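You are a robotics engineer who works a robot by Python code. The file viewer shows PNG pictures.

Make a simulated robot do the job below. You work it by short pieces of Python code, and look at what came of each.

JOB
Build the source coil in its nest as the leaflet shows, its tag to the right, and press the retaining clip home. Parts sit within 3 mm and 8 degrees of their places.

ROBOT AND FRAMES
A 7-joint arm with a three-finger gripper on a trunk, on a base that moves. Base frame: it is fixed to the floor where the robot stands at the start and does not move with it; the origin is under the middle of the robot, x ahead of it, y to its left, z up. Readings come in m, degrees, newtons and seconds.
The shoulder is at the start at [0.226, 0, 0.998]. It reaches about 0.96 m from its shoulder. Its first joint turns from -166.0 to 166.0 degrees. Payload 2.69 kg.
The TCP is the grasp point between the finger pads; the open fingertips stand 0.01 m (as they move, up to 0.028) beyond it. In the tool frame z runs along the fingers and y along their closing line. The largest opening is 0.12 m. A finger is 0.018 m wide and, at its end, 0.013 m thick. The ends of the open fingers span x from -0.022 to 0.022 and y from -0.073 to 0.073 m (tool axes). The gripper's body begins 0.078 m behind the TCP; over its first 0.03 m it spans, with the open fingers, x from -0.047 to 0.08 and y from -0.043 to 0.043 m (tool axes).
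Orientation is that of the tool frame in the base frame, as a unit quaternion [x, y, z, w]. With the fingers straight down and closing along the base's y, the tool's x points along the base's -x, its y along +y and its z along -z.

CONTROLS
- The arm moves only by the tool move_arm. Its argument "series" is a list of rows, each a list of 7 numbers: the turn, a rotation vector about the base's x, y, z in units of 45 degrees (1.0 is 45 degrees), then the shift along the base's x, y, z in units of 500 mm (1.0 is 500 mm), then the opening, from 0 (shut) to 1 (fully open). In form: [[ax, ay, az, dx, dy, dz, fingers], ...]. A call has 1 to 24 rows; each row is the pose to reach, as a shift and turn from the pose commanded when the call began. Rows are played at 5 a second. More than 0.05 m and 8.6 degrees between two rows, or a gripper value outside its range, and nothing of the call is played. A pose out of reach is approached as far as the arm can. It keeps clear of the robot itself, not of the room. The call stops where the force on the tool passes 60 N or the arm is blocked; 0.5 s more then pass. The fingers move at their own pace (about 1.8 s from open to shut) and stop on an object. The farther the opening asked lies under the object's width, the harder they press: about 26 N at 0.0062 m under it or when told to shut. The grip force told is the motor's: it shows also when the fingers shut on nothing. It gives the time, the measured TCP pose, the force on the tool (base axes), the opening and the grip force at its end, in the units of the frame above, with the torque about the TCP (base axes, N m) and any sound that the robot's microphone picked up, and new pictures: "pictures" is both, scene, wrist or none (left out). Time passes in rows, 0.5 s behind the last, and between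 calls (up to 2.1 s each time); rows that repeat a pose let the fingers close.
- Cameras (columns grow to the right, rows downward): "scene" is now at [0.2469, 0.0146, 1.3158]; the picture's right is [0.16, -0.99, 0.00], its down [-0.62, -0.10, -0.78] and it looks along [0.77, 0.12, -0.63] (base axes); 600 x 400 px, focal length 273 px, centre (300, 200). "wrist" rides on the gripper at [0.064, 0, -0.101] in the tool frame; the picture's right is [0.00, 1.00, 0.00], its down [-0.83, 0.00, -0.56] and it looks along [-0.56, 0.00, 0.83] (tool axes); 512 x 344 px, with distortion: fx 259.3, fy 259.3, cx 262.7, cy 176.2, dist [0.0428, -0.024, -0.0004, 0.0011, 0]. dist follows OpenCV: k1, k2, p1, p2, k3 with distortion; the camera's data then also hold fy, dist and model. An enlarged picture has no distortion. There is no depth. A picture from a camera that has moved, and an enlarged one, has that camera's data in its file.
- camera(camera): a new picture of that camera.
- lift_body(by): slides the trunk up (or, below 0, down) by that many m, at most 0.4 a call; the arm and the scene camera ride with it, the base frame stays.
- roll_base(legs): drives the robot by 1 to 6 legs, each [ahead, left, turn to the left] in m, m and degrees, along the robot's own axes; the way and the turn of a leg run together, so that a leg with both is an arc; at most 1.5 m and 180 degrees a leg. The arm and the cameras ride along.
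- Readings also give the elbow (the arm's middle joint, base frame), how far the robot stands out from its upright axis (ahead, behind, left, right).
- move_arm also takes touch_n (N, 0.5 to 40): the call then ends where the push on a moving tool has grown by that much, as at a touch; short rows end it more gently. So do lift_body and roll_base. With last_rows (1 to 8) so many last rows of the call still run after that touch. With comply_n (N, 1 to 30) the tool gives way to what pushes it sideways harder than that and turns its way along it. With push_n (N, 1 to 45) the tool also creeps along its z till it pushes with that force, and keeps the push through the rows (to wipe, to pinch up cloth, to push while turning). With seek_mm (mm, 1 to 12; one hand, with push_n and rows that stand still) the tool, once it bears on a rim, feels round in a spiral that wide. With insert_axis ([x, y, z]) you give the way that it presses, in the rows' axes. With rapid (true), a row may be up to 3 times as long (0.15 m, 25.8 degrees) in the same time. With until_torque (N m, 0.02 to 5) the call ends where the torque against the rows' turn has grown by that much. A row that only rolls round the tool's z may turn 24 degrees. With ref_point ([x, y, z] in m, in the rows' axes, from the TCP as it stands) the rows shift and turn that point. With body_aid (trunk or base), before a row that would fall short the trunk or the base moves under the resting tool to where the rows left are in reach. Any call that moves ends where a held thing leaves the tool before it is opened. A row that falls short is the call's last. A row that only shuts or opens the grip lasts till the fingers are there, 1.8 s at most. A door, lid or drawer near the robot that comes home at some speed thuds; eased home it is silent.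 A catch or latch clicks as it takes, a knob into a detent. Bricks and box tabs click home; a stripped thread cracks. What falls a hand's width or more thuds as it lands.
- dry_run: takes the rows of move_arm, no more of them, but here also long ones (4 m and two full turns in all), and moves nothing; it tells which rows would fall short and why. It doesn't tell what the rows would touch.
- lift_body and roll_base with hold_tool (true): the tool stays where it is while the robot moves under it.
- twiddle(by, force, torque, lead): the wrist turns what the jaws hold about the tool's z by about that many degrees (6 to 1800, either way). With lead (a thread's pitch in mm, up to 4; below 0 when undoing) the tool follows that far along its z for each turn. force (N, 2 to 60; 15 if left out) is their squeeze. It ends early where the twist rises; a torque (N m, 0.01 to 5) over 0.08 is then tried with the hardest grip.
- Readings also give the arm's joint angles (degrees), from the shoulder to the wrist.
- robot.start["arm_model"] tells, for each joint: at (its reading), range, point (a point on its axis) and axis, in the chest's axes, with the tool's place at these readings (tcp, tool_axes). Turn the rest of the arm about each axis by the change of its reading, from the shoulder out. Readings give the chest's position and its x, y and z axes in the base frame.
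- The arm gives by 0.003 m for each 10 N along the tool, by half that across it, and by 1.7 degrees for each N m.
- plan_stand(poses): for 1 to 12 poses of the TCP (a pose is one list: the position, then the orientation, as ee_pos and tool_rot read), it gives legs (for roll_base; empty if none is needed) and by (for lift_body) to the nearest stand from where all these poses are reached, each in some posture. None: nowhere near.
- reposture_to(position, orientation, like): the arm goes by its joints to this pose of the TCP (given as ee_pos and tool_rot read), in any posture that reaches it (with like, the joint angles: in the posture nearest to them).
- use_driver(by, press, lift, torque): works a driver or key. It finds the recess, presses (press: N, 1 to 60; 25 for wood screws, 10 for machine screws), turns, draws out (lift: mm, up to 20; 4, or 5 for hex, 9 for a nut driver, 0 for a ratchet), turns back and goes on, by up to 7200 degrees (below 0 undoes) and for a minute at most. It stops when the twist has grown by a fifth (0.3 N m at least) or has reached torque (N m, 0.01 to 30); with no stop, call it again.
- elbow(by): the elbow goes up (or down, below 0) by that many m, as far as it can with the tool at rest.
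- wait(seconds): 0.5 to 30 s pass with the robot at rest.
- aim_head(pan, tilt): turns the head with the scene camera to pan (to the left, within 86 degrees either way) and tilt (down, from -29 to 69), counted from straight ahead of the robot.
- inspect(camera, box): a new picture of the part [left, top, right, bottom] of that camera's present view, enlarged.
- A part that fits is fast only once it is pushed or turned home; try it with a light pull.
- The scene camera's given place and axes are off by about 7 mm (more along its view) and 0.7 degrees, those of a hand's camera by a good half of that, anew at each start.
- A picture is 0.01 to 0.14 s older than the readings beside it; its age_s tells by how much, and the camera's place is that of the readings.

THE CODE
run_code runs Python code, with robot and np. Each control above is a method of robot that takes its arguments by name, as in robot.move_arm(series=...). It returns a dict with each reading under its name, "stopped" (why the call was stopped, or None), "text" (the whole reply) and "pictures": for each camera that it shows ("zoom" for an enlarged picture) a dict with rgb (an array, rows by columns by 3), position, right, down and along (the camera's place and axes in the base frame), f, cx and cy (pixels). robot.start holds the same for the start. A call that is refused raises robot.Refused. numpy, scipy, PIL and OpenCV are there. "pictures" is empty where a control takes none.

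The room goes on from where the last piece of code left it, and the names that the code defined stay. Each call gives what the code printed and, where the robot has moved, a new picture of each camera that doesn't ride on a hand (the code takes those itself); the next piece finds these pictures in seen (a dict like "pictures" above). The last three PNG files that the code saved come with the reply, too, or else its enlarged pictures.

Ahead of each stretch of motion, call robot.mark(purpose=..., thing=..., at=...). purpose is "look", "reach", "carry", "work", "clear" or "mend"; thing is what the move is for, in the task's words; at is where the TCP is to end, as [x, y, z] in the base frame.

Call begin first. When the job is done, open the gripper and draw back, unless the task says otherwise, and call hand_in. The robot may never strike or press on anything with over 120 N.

Request:
begin()

```text
The code runs in /workdir/runs/start0.
time_s: 0.0
ee_pos: [0.5206, 0.2324, 1.0617]
tool_rot: [0.0, 1.0, 0.001, 0.0]
contact_force: [-0.7, 0.6, 0.5]
moment: [0.0, -0.02, 0.0]
grip_width: 0.1199
grip_force: 0.1
joint angles: [24.6, 115.2, -59.4, 108.0, -54.9, 107.8, -83.9]
elbow: [0.5281, -0.1052, 1.166]
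trunk travel left (down, up): [-0.575, 0.038]
robot x, y, heading: [0.0007, 0.0012, 0.2]
stands out: [0.605, 0.306, 0.314, 0.306]
chest position: [0.1259, -0.0003, 0.9979]
chest axes: [[1.0, 0.0, 0.0], [0.0, 1.0, 0.0], [0.0, 0.0, 1.0]]
head pan, tilt: [9.1, 38.9]
at 0 s; pictures: scene
```

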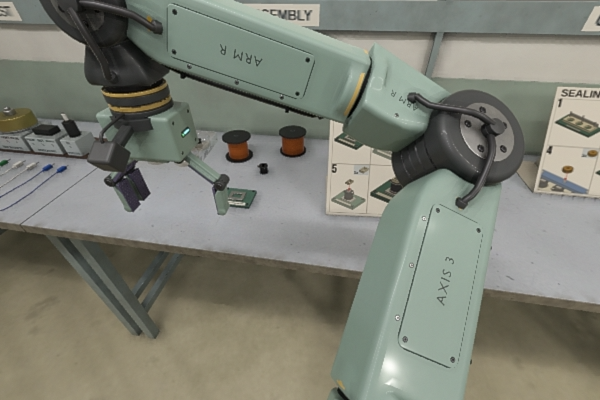

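```python
from PIL import Image
import json
print({k:v for k,v in robot.start.items() if k not in('pictures',)})
r=robot.camera(camera='wrist')
w=r['pictures']['wrist']
print({k:v for k,v in w.items() if k!='rgb'})
Image.fromarray(w['rgb']).resize((1024,688),Image.LANCZOS).save('w0.png')
r=robot.inspect(camera='scene',box=[180,110,330,220])
z=r['pictures']['zoom']; print({k:v for k,v in z.items() if k!='rgb'}, z['rgb'].shape)
Image.fromarray(z['rgb']).save('z0.png')
r=robot.inspect(camera='scene',box=[300,100,460,230])
Image.fromarray(r['pictures']['zoom']['rgb']).save('z1.png')
```

```text
{'stopped': None, 'text': 'time_s: 0.0\nee_pos: [0.5206, 0.2324, 1.0617]\ntool_rot: [0.0, 1.0, 0.001, 0.0]\ncontact_force: [-0.7, 0.6, 0.5]\nmoment: [0.0, -0.02, 0.0]\ngrip_width: 0.1199\ngrip_force: 0.1\njoint angles: [24.6, 115.2, -59.4, 108.0, -54.9, 107.8, -83.9]\nelbow: [0.5281, -0.1052, 1.166]\ntrunk travel left (down, up): [-0.575, 0.038]\nrobot x, y, heading: [0.0007, 0.0012, 0.2]\nstands out: [0.605, 0.306, 0.314, 0.306]\nchest position: [0.1259, -0.0003, 0.9979]\nchest axes: [[1.0, 0.0, 0.0], [0.0, 1.0, 0.0], [0.0, 0.0, 1.0]]\nhead pan, tilt: [9.1, 38.9]', 'time_s': 0.0, 'ee_pos': [0.5206, 0.2324, 1.0617], 'tool_rot': [0.0, 1.0, 0.001, 0.0], 'contact_force': [-0.7, 0.6, 0.5], 'moment': [0.0, -0.02, 0.0], 'grip_width': 0.1199, 'grip_force': 0.1, 'joint angles': [24.6, 115.2, -59.4, 108.0, -54.9, 107.8, -83.9], 'elbow': [0.5281, -0.1052, 1.166], 'trunk travel left (down, up)': [-0.575, 0.038], 'robot x, y, heading': [0.0007, 0.0012, 0.2], 'stands out': [0.605, 0.306, 0.314, 0.306], 'chest position': [0.1259, -0.0003, 0.9979], 'chest axes': [[1.0, 0.0, 0.0], [0.0, 1.0, 0.0], [0.0, 0.0, 1.0]], 'head pan, tilt': [9.1, 38.9], 'arm_model': {'at': [24.64, 115.23, -59.36, 108.0, -54.88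, 107.84, -83.94], 'range': [[-164.0, 164.0], [-66.0, 124.0], [-147.0, 147.0], [2.0, 147.0], [-164.0, 164.0], [-115.0, 115.0], [-172.0, 172.0]], 'point': [[0.1, 0.0, 0.1], [0.1, 0.0, 0.0], [0.1888, -0.0407, 0.046], [0.4017, -0.105, 0.1697], [0.4194, 0.0009, 0.2244], [0.3947, 0.2326, 0.2995], [0.3948, 0.2326, 0.2295]], 'axis': [[0.0, 0.0, -1.0], [-0.4169, -0.9089, 0.0], [0.8222, -0.3771, 0.4263], [-0.5459, -0.3104, 0.7782], [-0.1008, 0.9464, 0.3067], [-0.9944, -0.1058, -0.0004], [0.0004, 0.0004, -1.0]], 'slides': [False, False, False, False, False, False, False], 'tcp': [0.3948, 0.2327, 0.0641], 'tool_axes': [[-1.0, -0.0002, -0.0004], [-0.0002, 1.0, 0.0004], [0.0004, 0.0004, -1.0]]}}
{'position': array([0.4556, 0.2318, 1.1632]), 'right': array([-5.1e-03,  1.0e+00,  9.0e-04]), 'down': array([0.8314, 0.0038, 0.5556]), 'along': array([ 0.5556,  0.0036, -0.8314]), 'f': 259.3, 'cx': 262.7, 'cy': 176.2, 'fy': 259.3, 'dist': array([ 0.0428, -0.024 , -0.0004,  0.0011,  0.    ]), 'model': 'radial', 'age_s': 0.089}
{'position': array([0.2469, 0.0146, 1.3158]), 'right': array([ 0.1581, -0.9874,  0.    ]), 'down': array([-0.6207, -0.0994, -0.7777]), 'along': array([ 0.7679,  0.1229, -0.6286]), 'f': 993.9, 'cx': 463.6, 'cy': 327.3, 'age_s': 0.1} (400, 600, 3)
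at 0 s; pictures: w0.png, z0.png, z1.png
```

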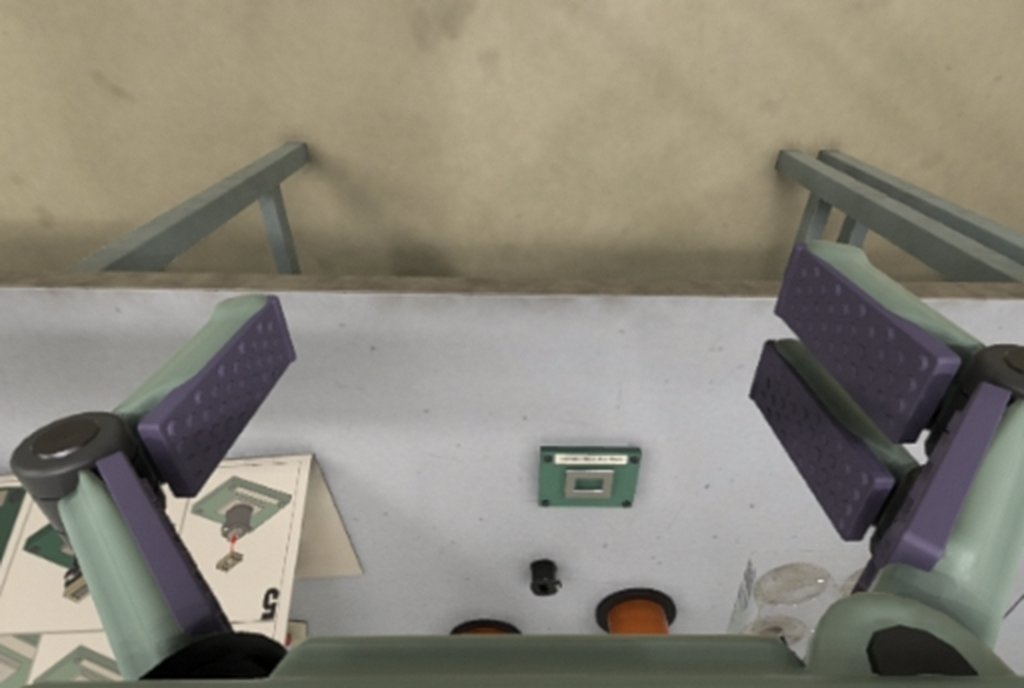

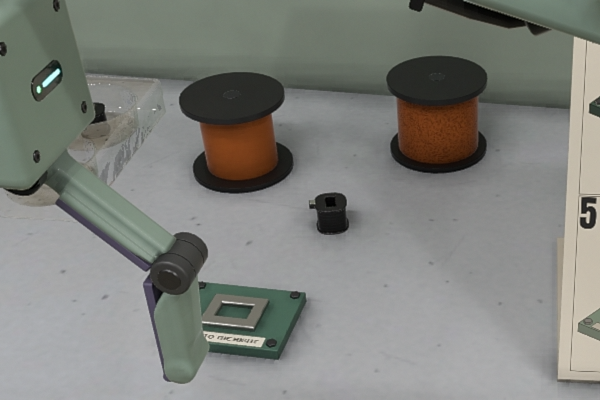

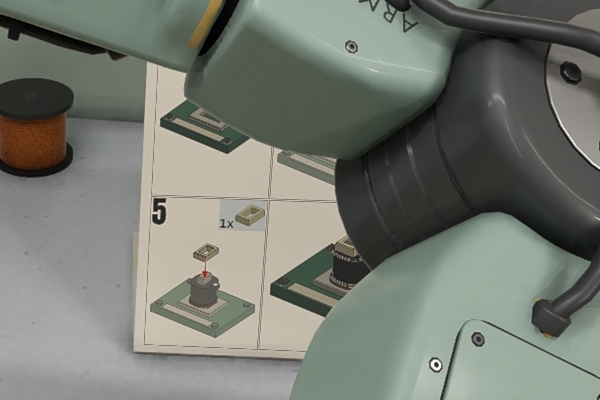

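```python
import cv2
from scipy.spatial.transform import Rotation as Rot
def ray(p,u,v):
    if 'dist' in p and p.get('dist') is not None:
        K=np.array([[p['f'],0,p['cx']],[0,p.get('fy',p['f']),p['cy']],[0,0,1.]])
        x,y=cv2.undistortPoints(np.array([[[u,v]]],float),K,np.array(p['dist'],float)).ravel()
    else:
        x,y=(u-p['cx'])/p['f'],(v-p['cy'])/p['f']
    d=np.array(p['along'])+x*np.array(p['right'])+y*np.array(p['down'])
    return np.array(p['position']),d/np.linalg.norm(d)
def onz(p,u,v,z):
    o,d=ray(p,u,v); return o+d*(z-o[2])/d[2]
def tri(*obs):
    A=np.zeros((3,3));b=np.zeros(3);R=[]
    for p,u,v in obs:
        o,d=ray(p,u,v);M=np.eye(3)-np.outer(d,d);A+=M;b+=M@o;R.append((o,M))
    X=np.linalg.solve(A,b)
    return X,[float(np.linalg.norm(M@(X-o))) for o,M in R]
def proj(p,X):
    X=np.atleast_2d(X)-np.array(p['position'])
    c=np.stack([X@np.array(p['right']),X@np.array(p['down']),X@np.array(p['along'])],1)
    if 'dist' in p and p.get('dist') is not None:
        K=np.array([[p['f'],0,p['cx']],[0,p.get('fy',p['f']),p['cy']],[0,0,1.]])
        return cv2.projectPoints(c,np.zeros(3),np.zeros(3),K,np.array(p['dist'],float))[0].reshape(-1,2)
    return np.stack([p['cx']+p['f']*c[:,0]/c[:,2],p['cy']+p['f']*c[:,1]/c[:,2]],1)
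def zoom(cam,box,name=None,s=1):
    z=robot.inspect(camera=cam,box=[int(b) for b in box])['pictures']['zoom']
    if name: save(z,name,s)
    return z
def save(z,name,s=1):
    im=Image.fromarray(z['rgb'])
    if s!=1: im=im.resize((int(im.width*s),int(im.height*s)),Image.LANCZOS)
    im.save(name)
S0=robot.start['pictures']['scene']
W0=w
za=zoom('scene',[0,80,210,220],'a.png',1.5)
zb=zoom('wrist',[240,200,420,320],'b.png',1.5)
zc=zoom('scene',[210,150,300,210],'c.png',1.5)
print(tri((S0,263,168),(W0,272,288)))
```

```text
(array([0.97866223, 0.2550775 , 0.82914457]), [0.005412393905434832, 0.005412393905434897])
at 0 s; pictures: a.png, b.png, c.png
```

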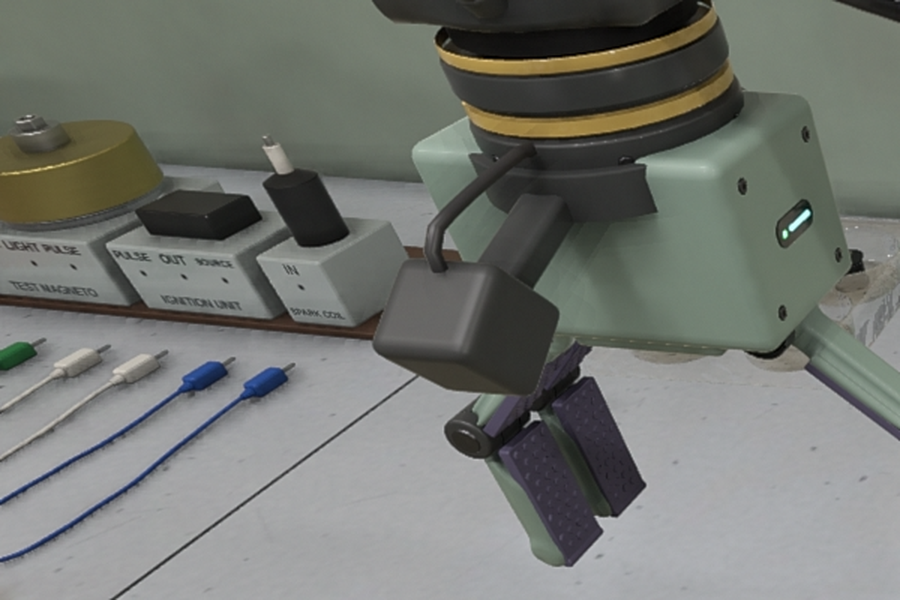

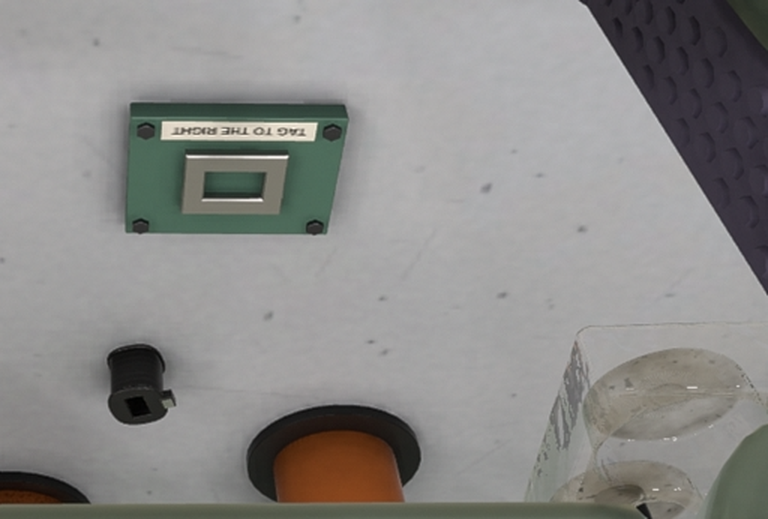

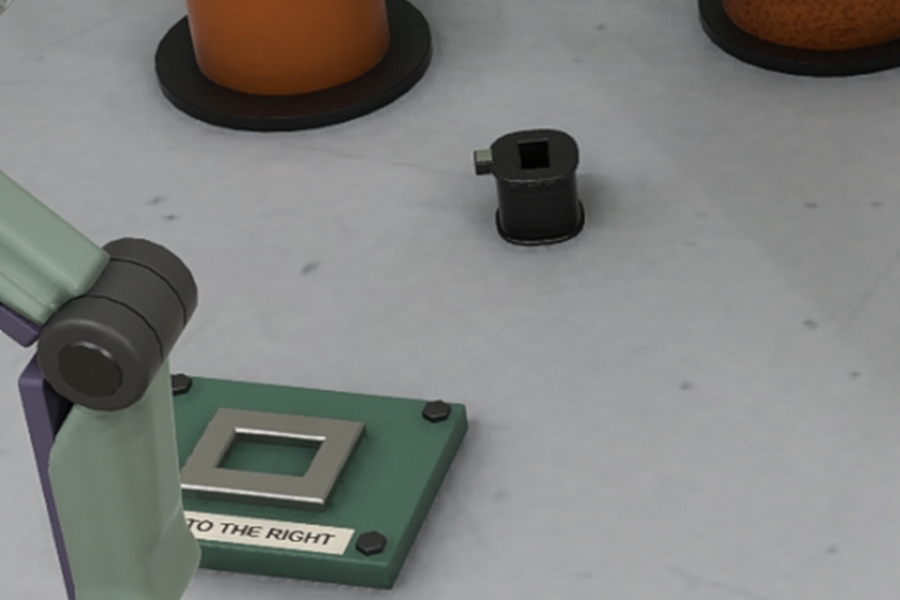

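```python
# bolts of the nest: wrist zoom zb (scaled 1.5), scene zoom zc (scaled 1.5)
def s15(u,v): return ((u+.5)/1.5-.5,(v+.5)/1.5-.5)
print(zb['rgb'].shape)
print(tri((zb,*s15(146,131)),(zc,*s15(371,541))))
print(tri((zb,*s15(140,226)),(zc,*s15(437,409))))
print(tri((zb,*s15(315,228)),(zc,*s15(178,382))))
print(tri((zb,*s15(137,406)),(zc,*s15(534,154))))
for z in (0.79,0.81):
  print(z,'edge',onz(W0,100,145,z),onz(W0,350,147,z),onz(S0,10,224,z),onz(S0,590,306,z))
  print('leaflet',onz(S0,327,213,z),onz(W0,157,227,z),onz(W0,180,287,z))
  print('tray',onz(zb,*s15(580,330),z))
print('legs',onz(S0,150,338,0),onz(S0,133,335,0),onz(W0,152,78,0))
print(robot.dry_run(series=[[0,0,0,0.2,0.1,-0.2,1]])['text'])
```

```text
(346, 512, 3)
(array([0.80048242, 0.25354179, 0.82581468]), [0.002440543760847401, 0.002440543760847279])
(array([0.86206547, 0.25278292, 0.82524084]), [0.0030961789434900424, 0.003096178943490208])
(array([0.85807891, 0.33102064, 0.82920004]), [0.002908961245965011, 0.0029089612459647623])
(array([0.98537278, 0.25467432, 0.83690966]), [0.003867496173771459, 0.003867496173771198])
0.79 edge [ 0.64680417 -0.02476803  0.79      ] [0.64813636 0.3729196  0.79      ] [0.65857425 0.89124714 0.79      ] [ 0.63969356 -0.52994034  0.79      ]
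leaflet [0.84253494 0.03089248 0.79      ] [0.82671409 0.02506369 0.79      ] [1.02470244 0.03706586 0.79      ]
tray [0.9818306  0.49450947 0.79      ]
0.81 edge [ 0.63655743 -0.0110184   0.81      ] [0.63781822 0.36535692 0.81      ] [0.64291528 0.85790187 0.81      ] [ 0.62475276 -0.50922751  0.81      ]
leaflet [0.81987861 0.03027276 0.81      ] [0.80682587 0.0361428  0.81      ] [0.99420391 0.04750177 0.81      ]
tray [0.9536296  0.48043072 0.81      ]
legs [0.72064757 0.80648412 0.        ] [0.72071613 0.89437397 0.        ] [ 7.31095676e-01 -2.38682397e-01 -2.22044605e-16]
every row is in reach
at 0 s; pictures: scene
```

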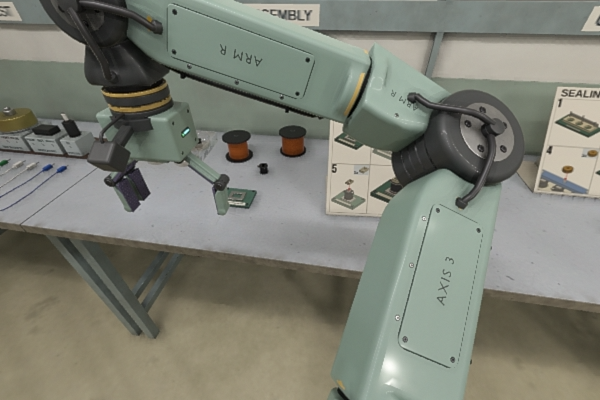

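```python
z1=zoom('wrist',[0,215,190,344],'a.png',2)
z2=zoom('wrist',[350,255,480,344],'b.png',2)
z3=zoom('scene',[165,115,240,185],'c.png',1.5)
Q=[0,1,0,0]
print(robot.plan_stand(poses=[[0.83,0.29,0.83]+Q,[0.985,0.255,0.83]+Q,[1.05,0.55,0.83]+Q,[1.05,0.55,0.95]+Q,[0.83,0.29,0.95]+Q]))
```

```text
{'stopped': None, 'text': 'legs: [[0.3, 0.375, 0.0]]\nby: 0.0', 'legs': [[0.3, 0.375, 0.0]], 'by': 0.0, 'pictures': {}}
at 0 s; pictures: scene, a.png, b.png, c.png
```

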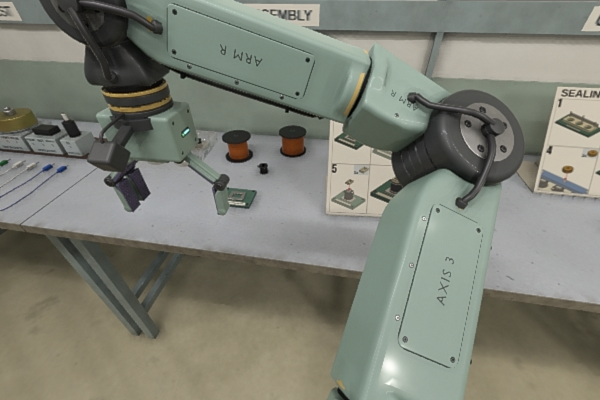

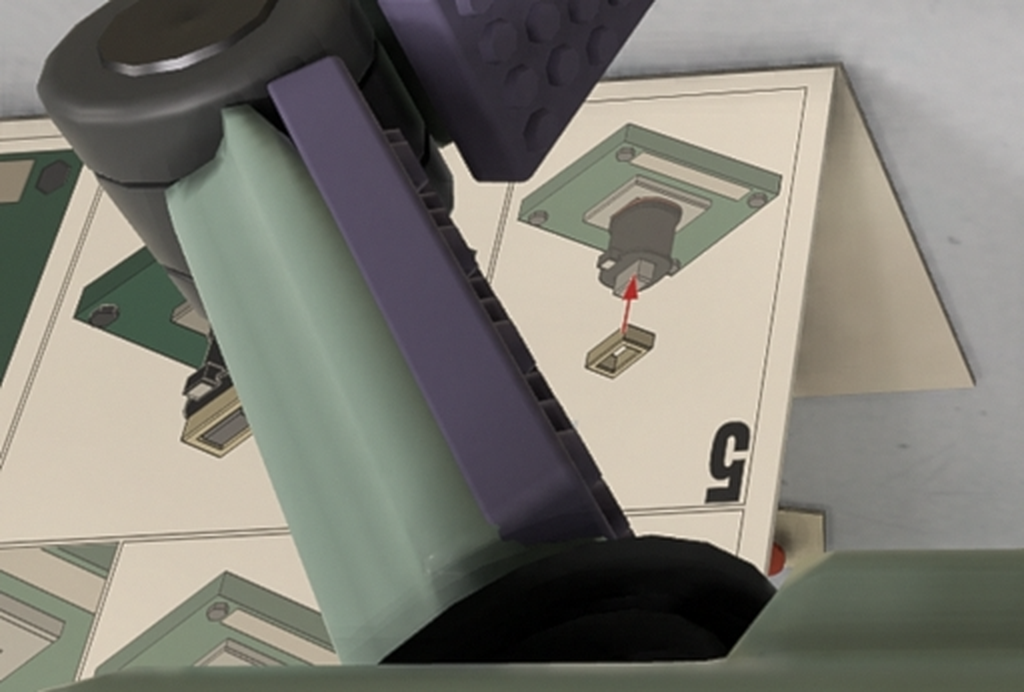

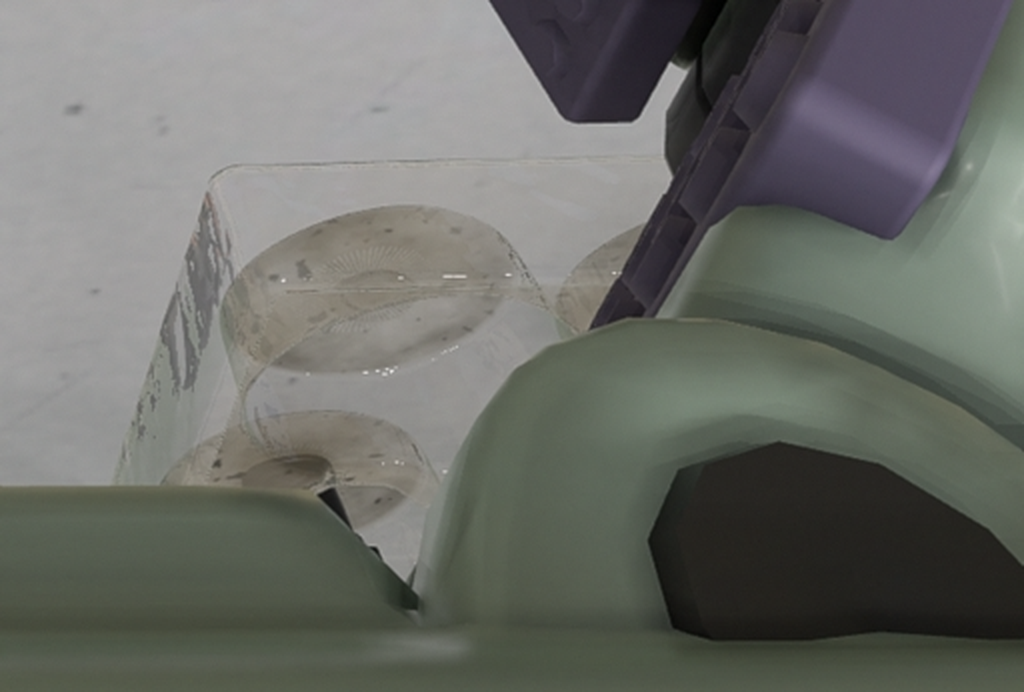

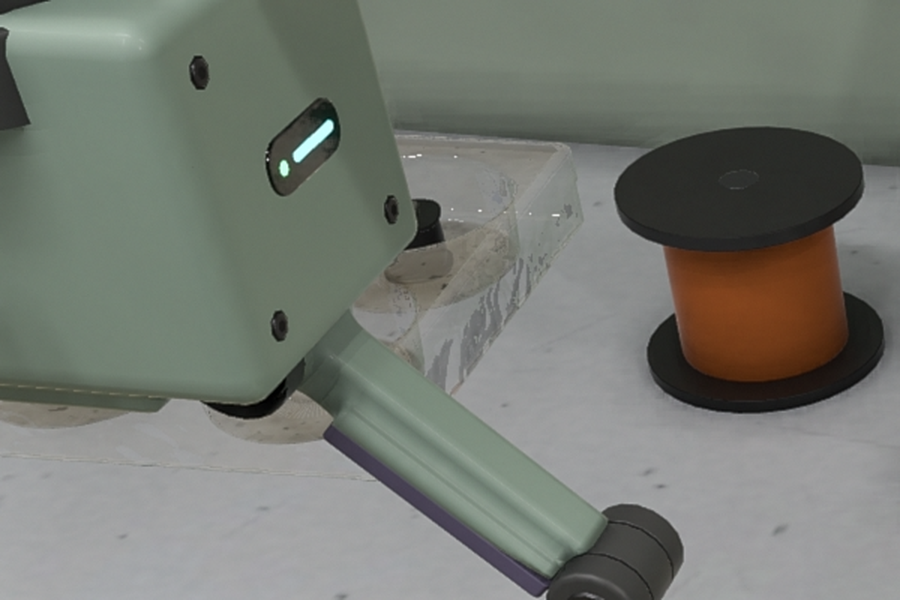

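```python
robot.mark(purpose='reach',thing='source coil parts and nest',at=[0.81,0.63,1.06])
r=robot.roll_base(legs=[[0.29,0.40,0]])
print(r['text'])
S1=r['pictures']['scene']
W1=robot.camera(camera='wrist')['pictures']['wrist']
save(W1,'a.png',2)
```

```text
time_s: 3.8
ee_pos: [0.8091, 0.6351, 1.0622]
tool_rot: [-0.003, 1.0, 0.0, 0.0]
contact_force: [0.6, -0.1, 0.1]
moment: [0.02, -0.02, 0.0]
grip_width: 0.1199
grip_force: 0.1
joint angles: [24.6, 115.2, -59.4, 108.0, -54.9, 107.9, -83.9]
elbow: [0.8191, 0.2958, 1.1696]
trunk travel left (down, up): [-0.575, 0.038]
robot x, y, heading: [0.286, 0.4015, 0.6]
stands out: [0.605, 0.306, 0.314, 0.306]
chest position: [0.4166, 0.3999, 0.9984]
chest axes: [[1.0, 0.0052, 0.0003], [-0.0052, 1.0, 0.0002], [-0.0003, -0.0002, 1.0]]
head pan, tilt: [9.1, 38.9]
at 4 s; pictures: scene, a.png
```

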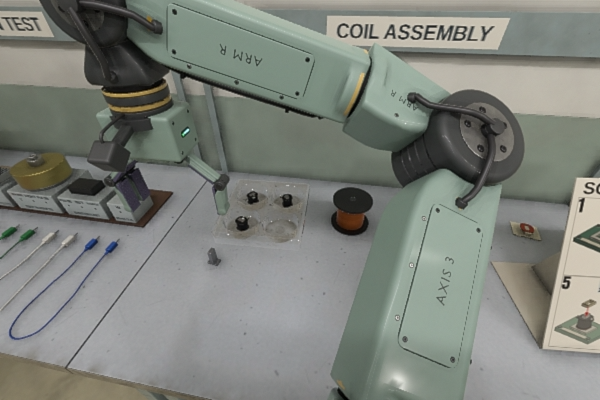

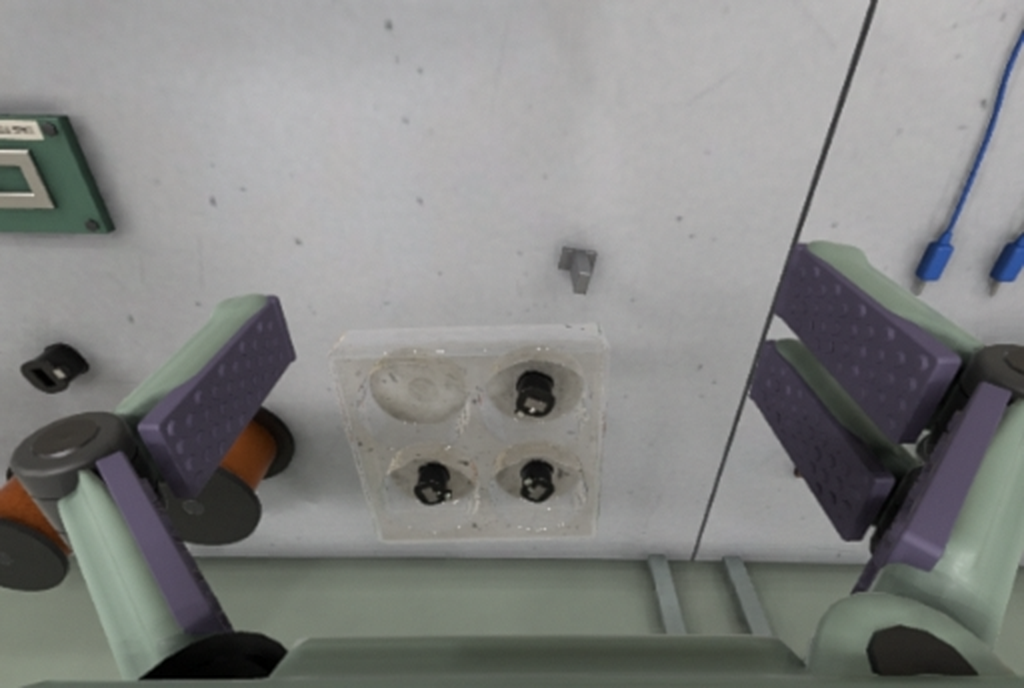

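```python
ZS_core=zoom('scene',[180,235,250,282],'a.png',1.5)
ZW_core=zoom('wrist',[246,107,332,165],'b.png',1.5)
ZS_thing=zoom('scene',[485,200,585,267],'c.png',1.5)
ZS_tray=zoom('scene',[210,175,315,250])
ZW_tray=zoom('wrist',[160,155,320,275])
ZW_coil=zoom('wrist',[0,155,86,213])
ZW_nest=zoom('wrist',[0,50,105,125])
```

```text
at 4 s; pictures: a.png, b.png, c.png
```

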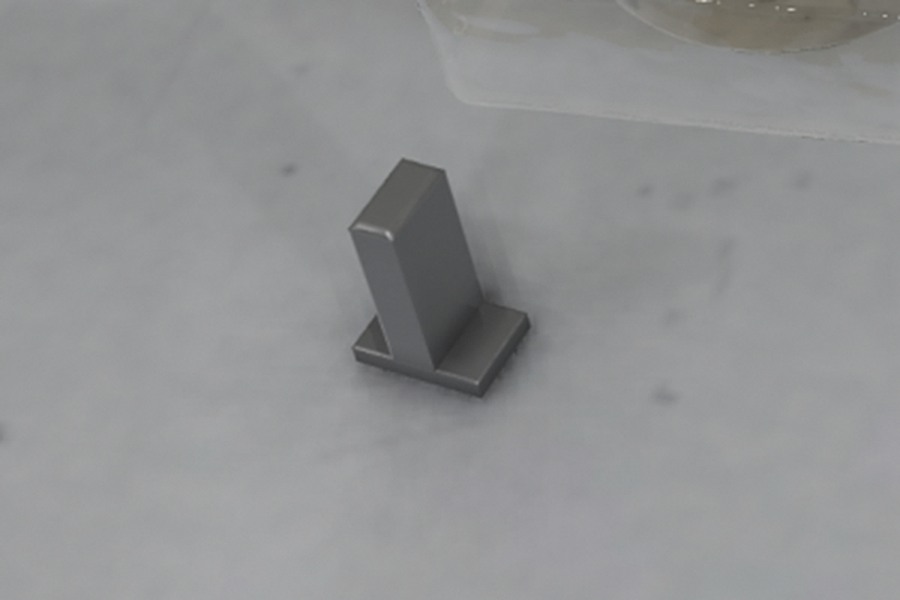

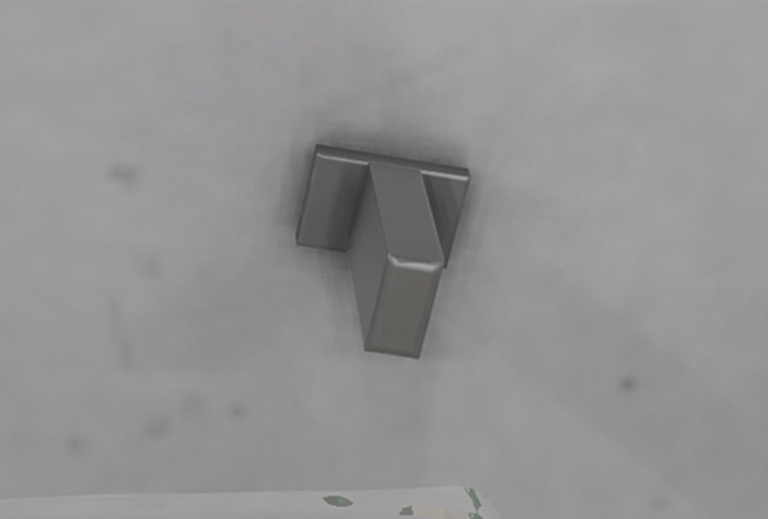

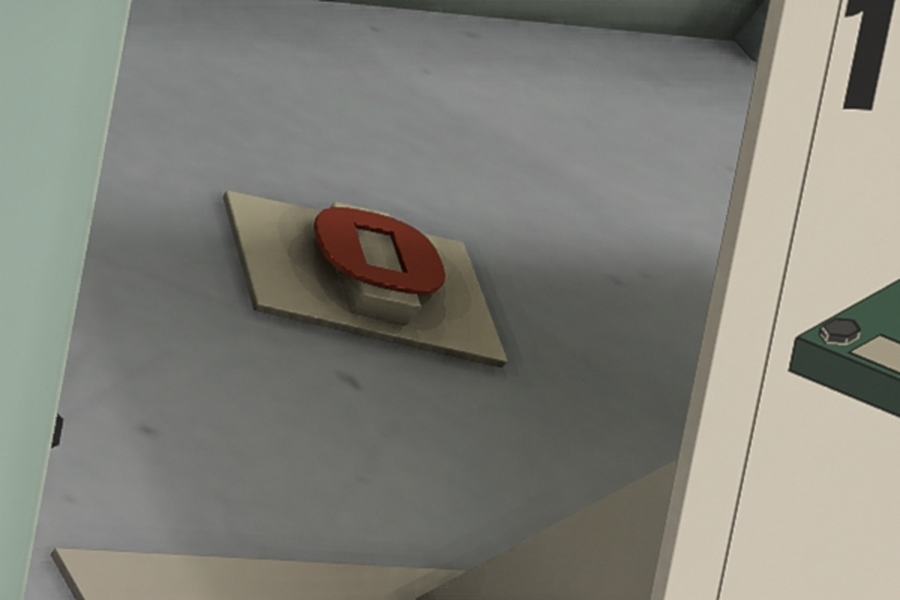

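```python
save(ZS_tray,'a.png',1.7);save(ZW_tray,'b.png',2);save(ZW_coil,'c.png',1.5)
```

```text
at 4 s; pictures: a.png, b.png, c.png
```

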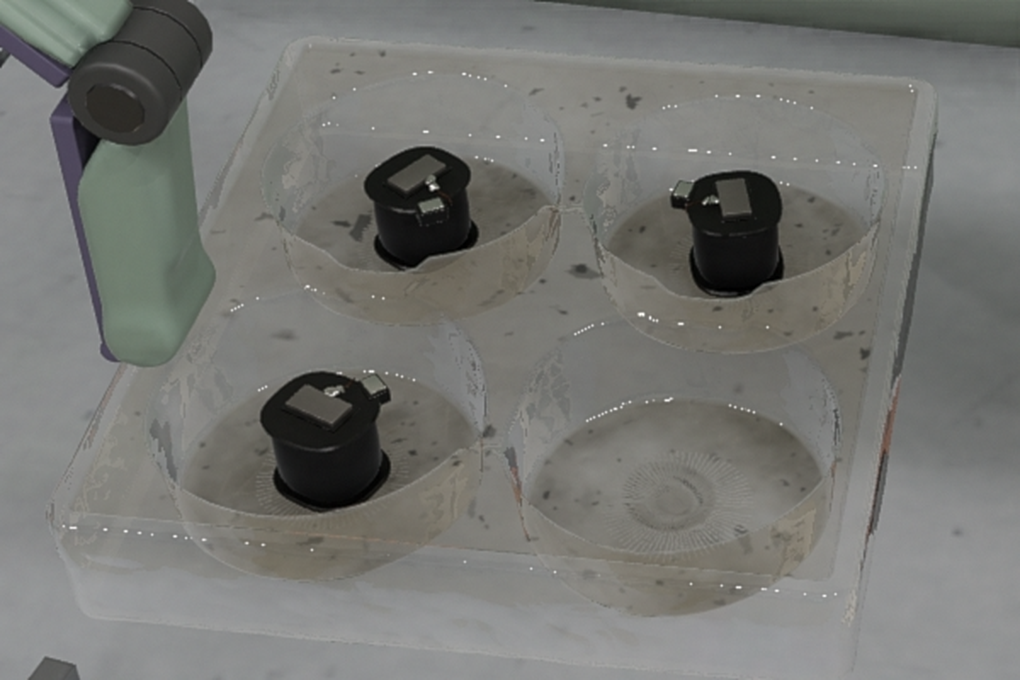

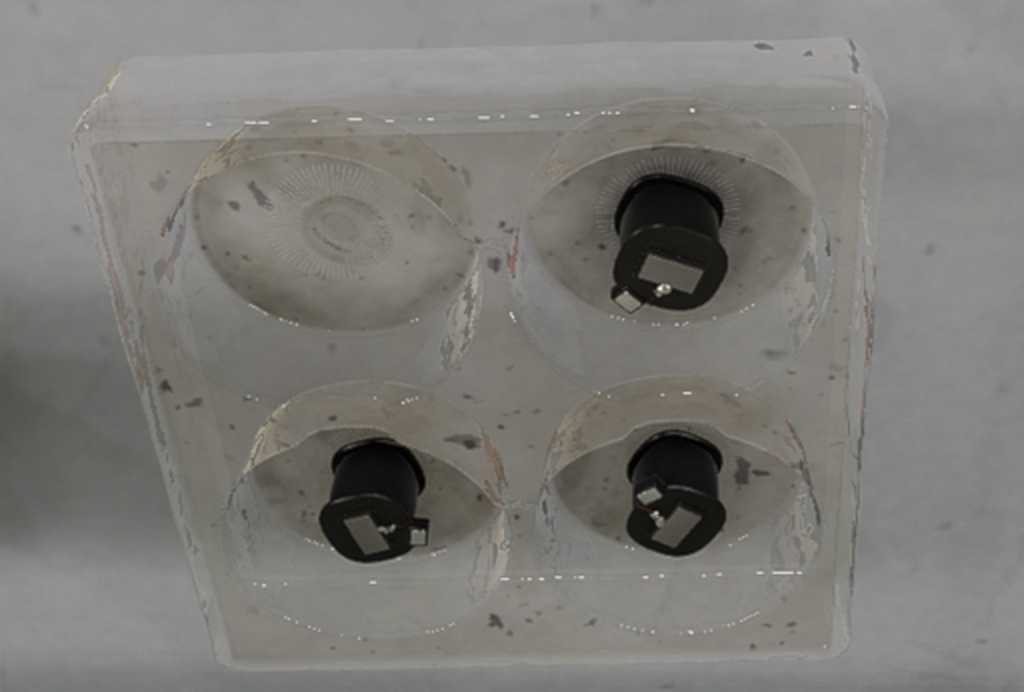

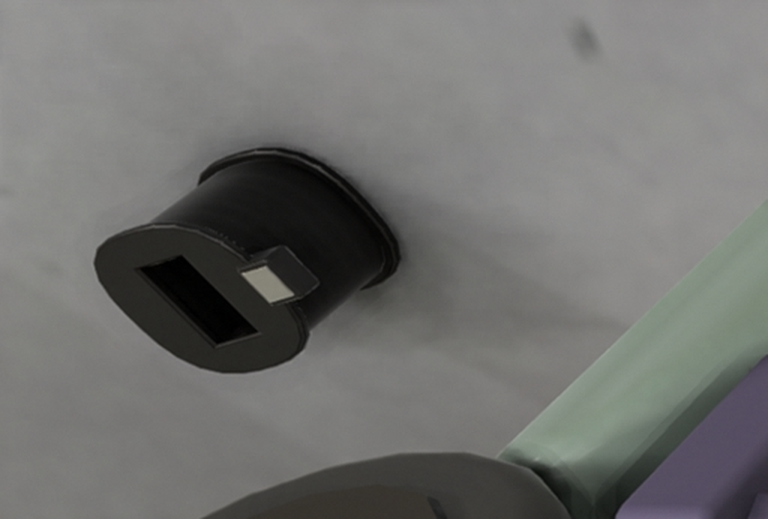

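```python
robot.mark(purpose='look',thing='leaflet',at=[0.809,0.635,1.062])
r=robot.aim_head(pan=-45,tilt=35)
S2=r['pictures']['scene'];print({k:v for k,v in S2.items() if k!='rgb'})
save(S2,'a.png',2)
```

```text
{'position': array([0.5139, 0.3341, 1.3222]), 'right': array([-0.704 , -0.7102,  0.    ]), 'down': array([-0.4072,  0.4036, -0.8193]), 'along': array([ 0.5819, -0.5768, -0.5733]), 'f': 273.3, 'cx': 300.0, 'cy': 200.0, 'age_s': 0.095}
at 5 s; pictures: scene, a.png
```

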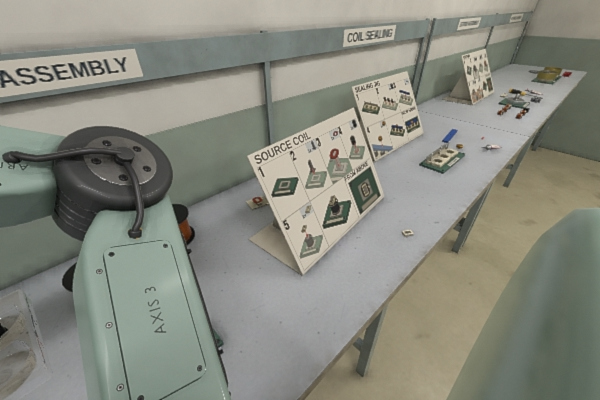

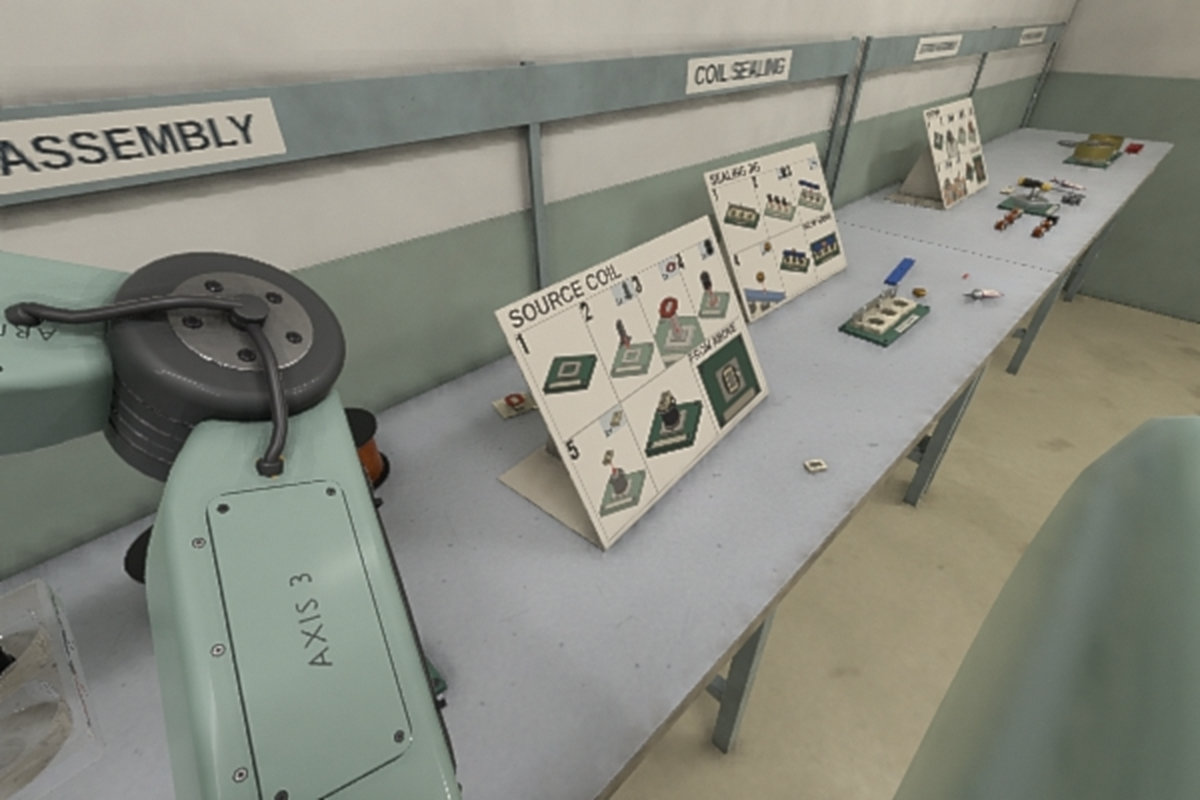

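```python
ZL=[]
for b in ([240,140,340,207],[290,100,390,167],[300,150,400,217],[260,195,360,262],[265,215,365,282],[290,130,390,197]):
    ZL.append(zoom('scene',b))
ZS_clip=zoom('scene',[378,213,438,253],'c.png',1.5)
# homography leaflet->S2
src=np.float32([[0,0],[1600,0],[1600,1000],[0,1000]])
dst=np.float32([[247.2,155.5],[354.5,107.3],[384.5,196.8],[302.3,274.5]])
H=cv2.getPerspectiveTransform(src,dst)
acc=np.zeros((1000,1600,3));wt=np.zeros((1000,1600,1))
def Kof(p): return np.array([[p['f'],0,p['cx']],[0,p['f'],p['cy']],[0,0,1.]])
for z in ZL:
    Hz=Kof(z)@np.linalg.inv(Kof(S2))@H
    im=cv2.warpPerspective(z['rgb'],Hz,(1600,1000),flags=cv2.INTER_CUBIC|cv2.WARP_INVERSE_MAP)
    m=np.zeros(z['rgb'].shape[:2],np.float32);m[3:-3,3:-3]=1
    m=cv2.warpPerspective(m,Hz,(1600,1000),flags=cv2.INTER_NEAREST|cv2.WARP_INVERSE_MAP)[...,None]
    acc+=im*m;wt+=m
Image.fromarray((acc/np.maximum(wt,1e-6)).astype(np.uint8)).save('a.png')
save(ZL[2],'b.png',2)
```

```text
at 5 s; pictures: c.png, a.png, b.png
```

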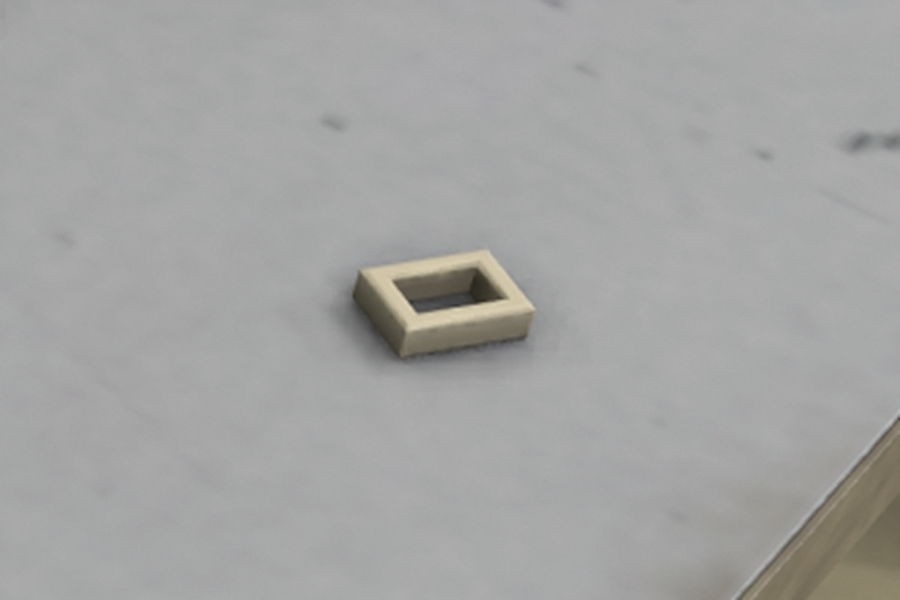

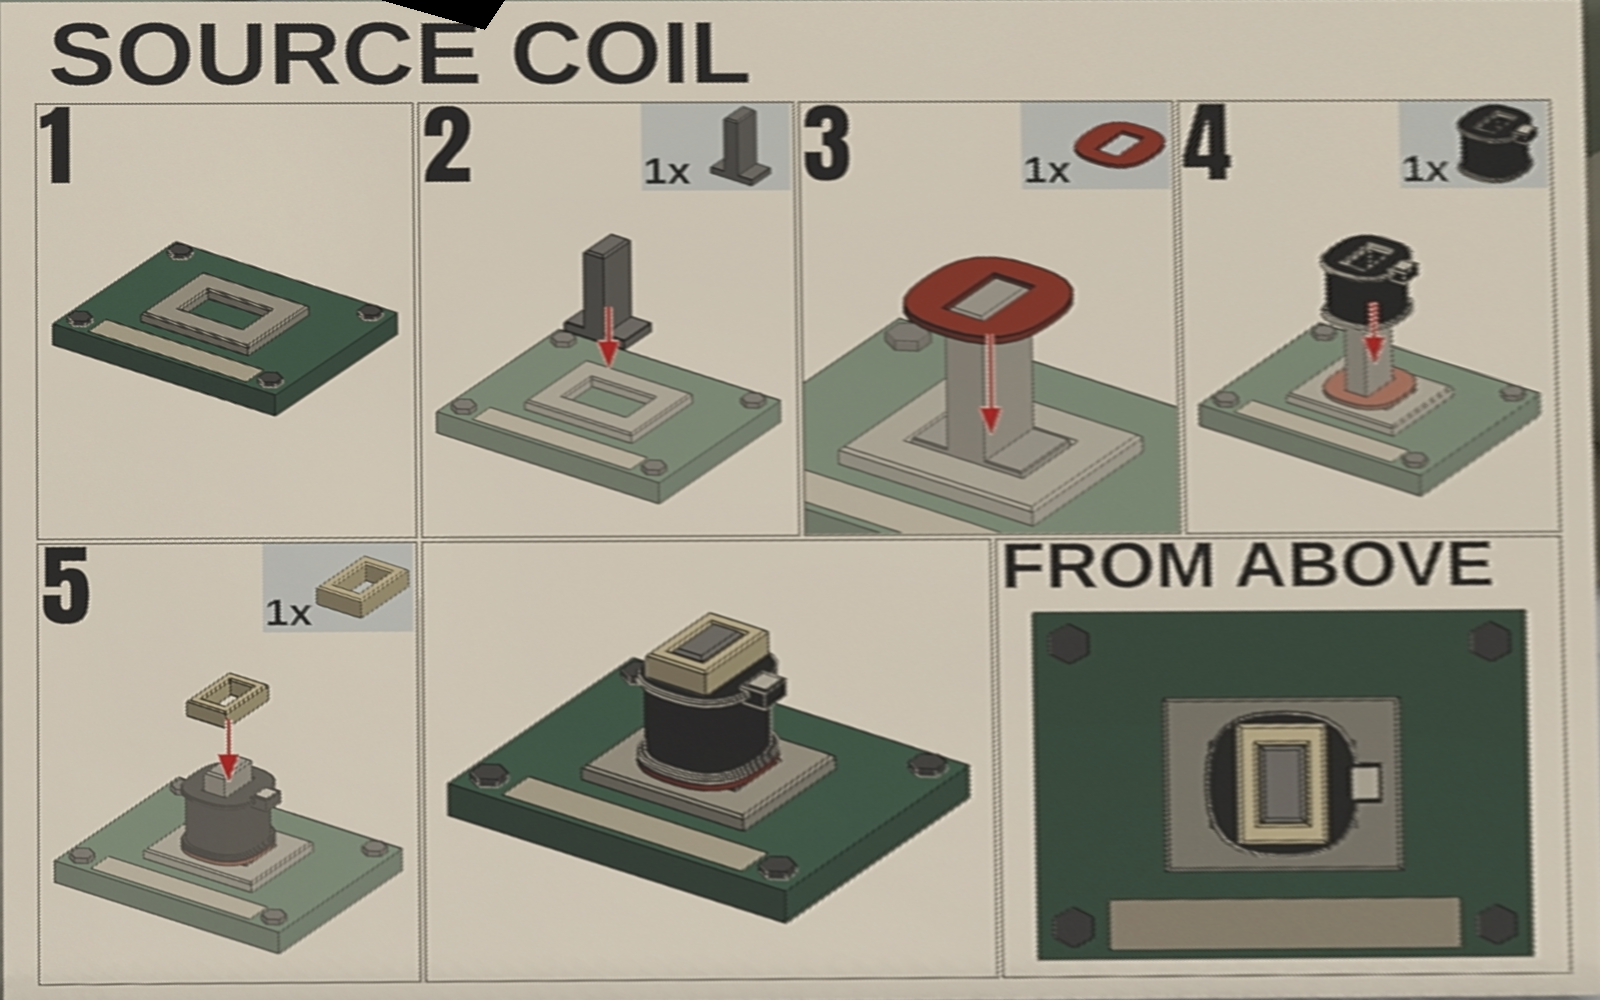

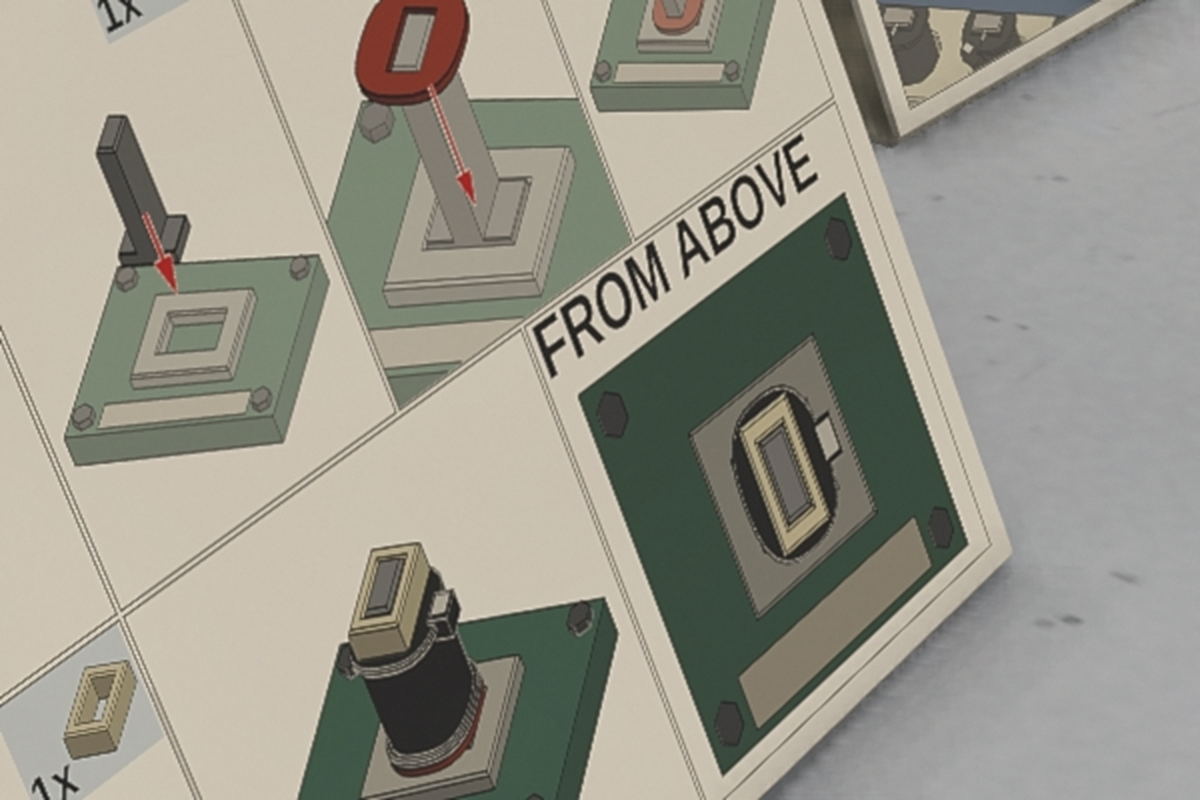

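```python
def grid(z,name,box=None,s=3,step=20,pts=None,lines=None,gam=1.0):
    from PIL import ImageDraw
    a=z['rgb']
    if gam!=1: a=(255*(a/255.)**gam).astype(np.uint8)
    if box is None: box=[0,0,a.shape[1],a.shape[0]]
    l,t,r_,b=[int(x) for x in box]
    im=Image.fromarray(a).crop((l,t,r_,b)).resize(((r_-l)*s,(b-t)*s),Image.BICUBIC)
    d=ImageDraw.Draw(im)
    f=lambda u,v:((u-l+.5)*s-.5,(v-t+.5)*s-.5)
    if step:
        for u in range((l//step+1)*step,r_,step):
            x,_=f(u,0); d.line([x,0,x,8],fill=(255,255,0)); d.text((x+2,8),str(u),fill=(255,255,0))
        for v in range((t//step+1)*step,b,step):
            _,y=f(0,v); d.line([0,y,8,y],fill=(255,255,0)); d.text((10,y-5),str(v),fill=(255,255,0))
    if lines is not None:
        for p,q in lines: d.line([*f(*p),*f(*q)],fill=(0,255,0))
    if pts is not None:
        for u,v in pts:
            x,y=f(u,v); d.ellipse([x-2,y-2,x+2,y+2],outline=(255,0,0))
    im.save(name)
core_s={'t_nl':(349,228),'t_nr':(394,237),'t_fr':(445,170),'t_fl':(403,158),'f_nl':(353,347),'f_nr':(480,384),'f_fr':(528,314),'b_nr':(481,397),'b_nl':(356,361)}
core_w={'t_nl':(444,265),'t_nr':(387,259),'t_fr':(364,350),'t_fl':(419,358),'f_nl':(470,177),'f_nr':(316,153),'f_fr':(296,244),'b_nr':(317,144),'b_nl':(468,168)}
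for k in core_s:
    X,e=tri((ZS_core,*s15(*core_s[k])),(ZW_core,*s15(*core_w[k])));print(k,X.round(4),np.round(e[0],4))
ZT=0.812
print('clip',onz(ZS_clip,*s15(446,290),ZT+0.007),[onz(ZS_clip,*s15(*p),ZT+0.007).round(4) for p in [(358,270),(487,250),(536,308),(408,332)]])
print('washer',onz(ZS_thing,*s15(380,249),ZT+0.012))
print('leaflet bottom',onz(S2,302.3,274.5,ZT),onz(S2,384.5,196.8,ZT),'stand',onz(S2,250,239.5,ZT))
print('leaflet top-left',tri((S2,247.2,155.5),(S1,577,178)))
ZF1=zoom('wrist',[80,135,166,193]);ZF2=zoom('wrist',[350,110,480,210])
grid(ZF1,'a.png',s=2,step=50);grid(ZF2,'b.png',s=2,step=50)
```

```text
t_nl [0.8903 0.6781 0.853 ] 0.0013
t_nr [0.8894 0.6696 0.8532] 0.0012
t_fr [0.9043 0.6669 0.8537] 0.0009
t_fl [0.9055 0.6752 0.8538] 0.0009
f_nl [0.8919 0.686  0.8174] 0.0013
f_nr [0.8887 0.6614 0.816 ] 0.0012
f_fr [0.9042 0.6587 0.8167] 0.0011
b_nr [0.8886 0.6617 0.8125] 0.0012
b_nl [0.8918 0.6862 0.8136] 0.0014
clip [ 0.70633648 -0.27332179  0.819     ] [array([ 0.7204, -0.2669,  0.819 ]), array([ 0.7063, -0.289 ,  0.819 ]), array([ 0.6924, -0.2804,  0.819 ]), array([ 0.7057, -0.2579,  0.819 ])]
washer [ 1.12100876 -0.07356735  0.824     ]
leaflet bottom [0.81168985 0.03132573 0.812     ] [ 0.84787657 -0.39096704  0.812     ] stand [0.99469261 0.04751923 0.812     ]
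leaflet top-left (array([0.94484854, 0.05647598, 1.08074478]), [0.00024677714079263775, 0.00024677714079283843])
at 5 s; pictures: a.png, b.png
```

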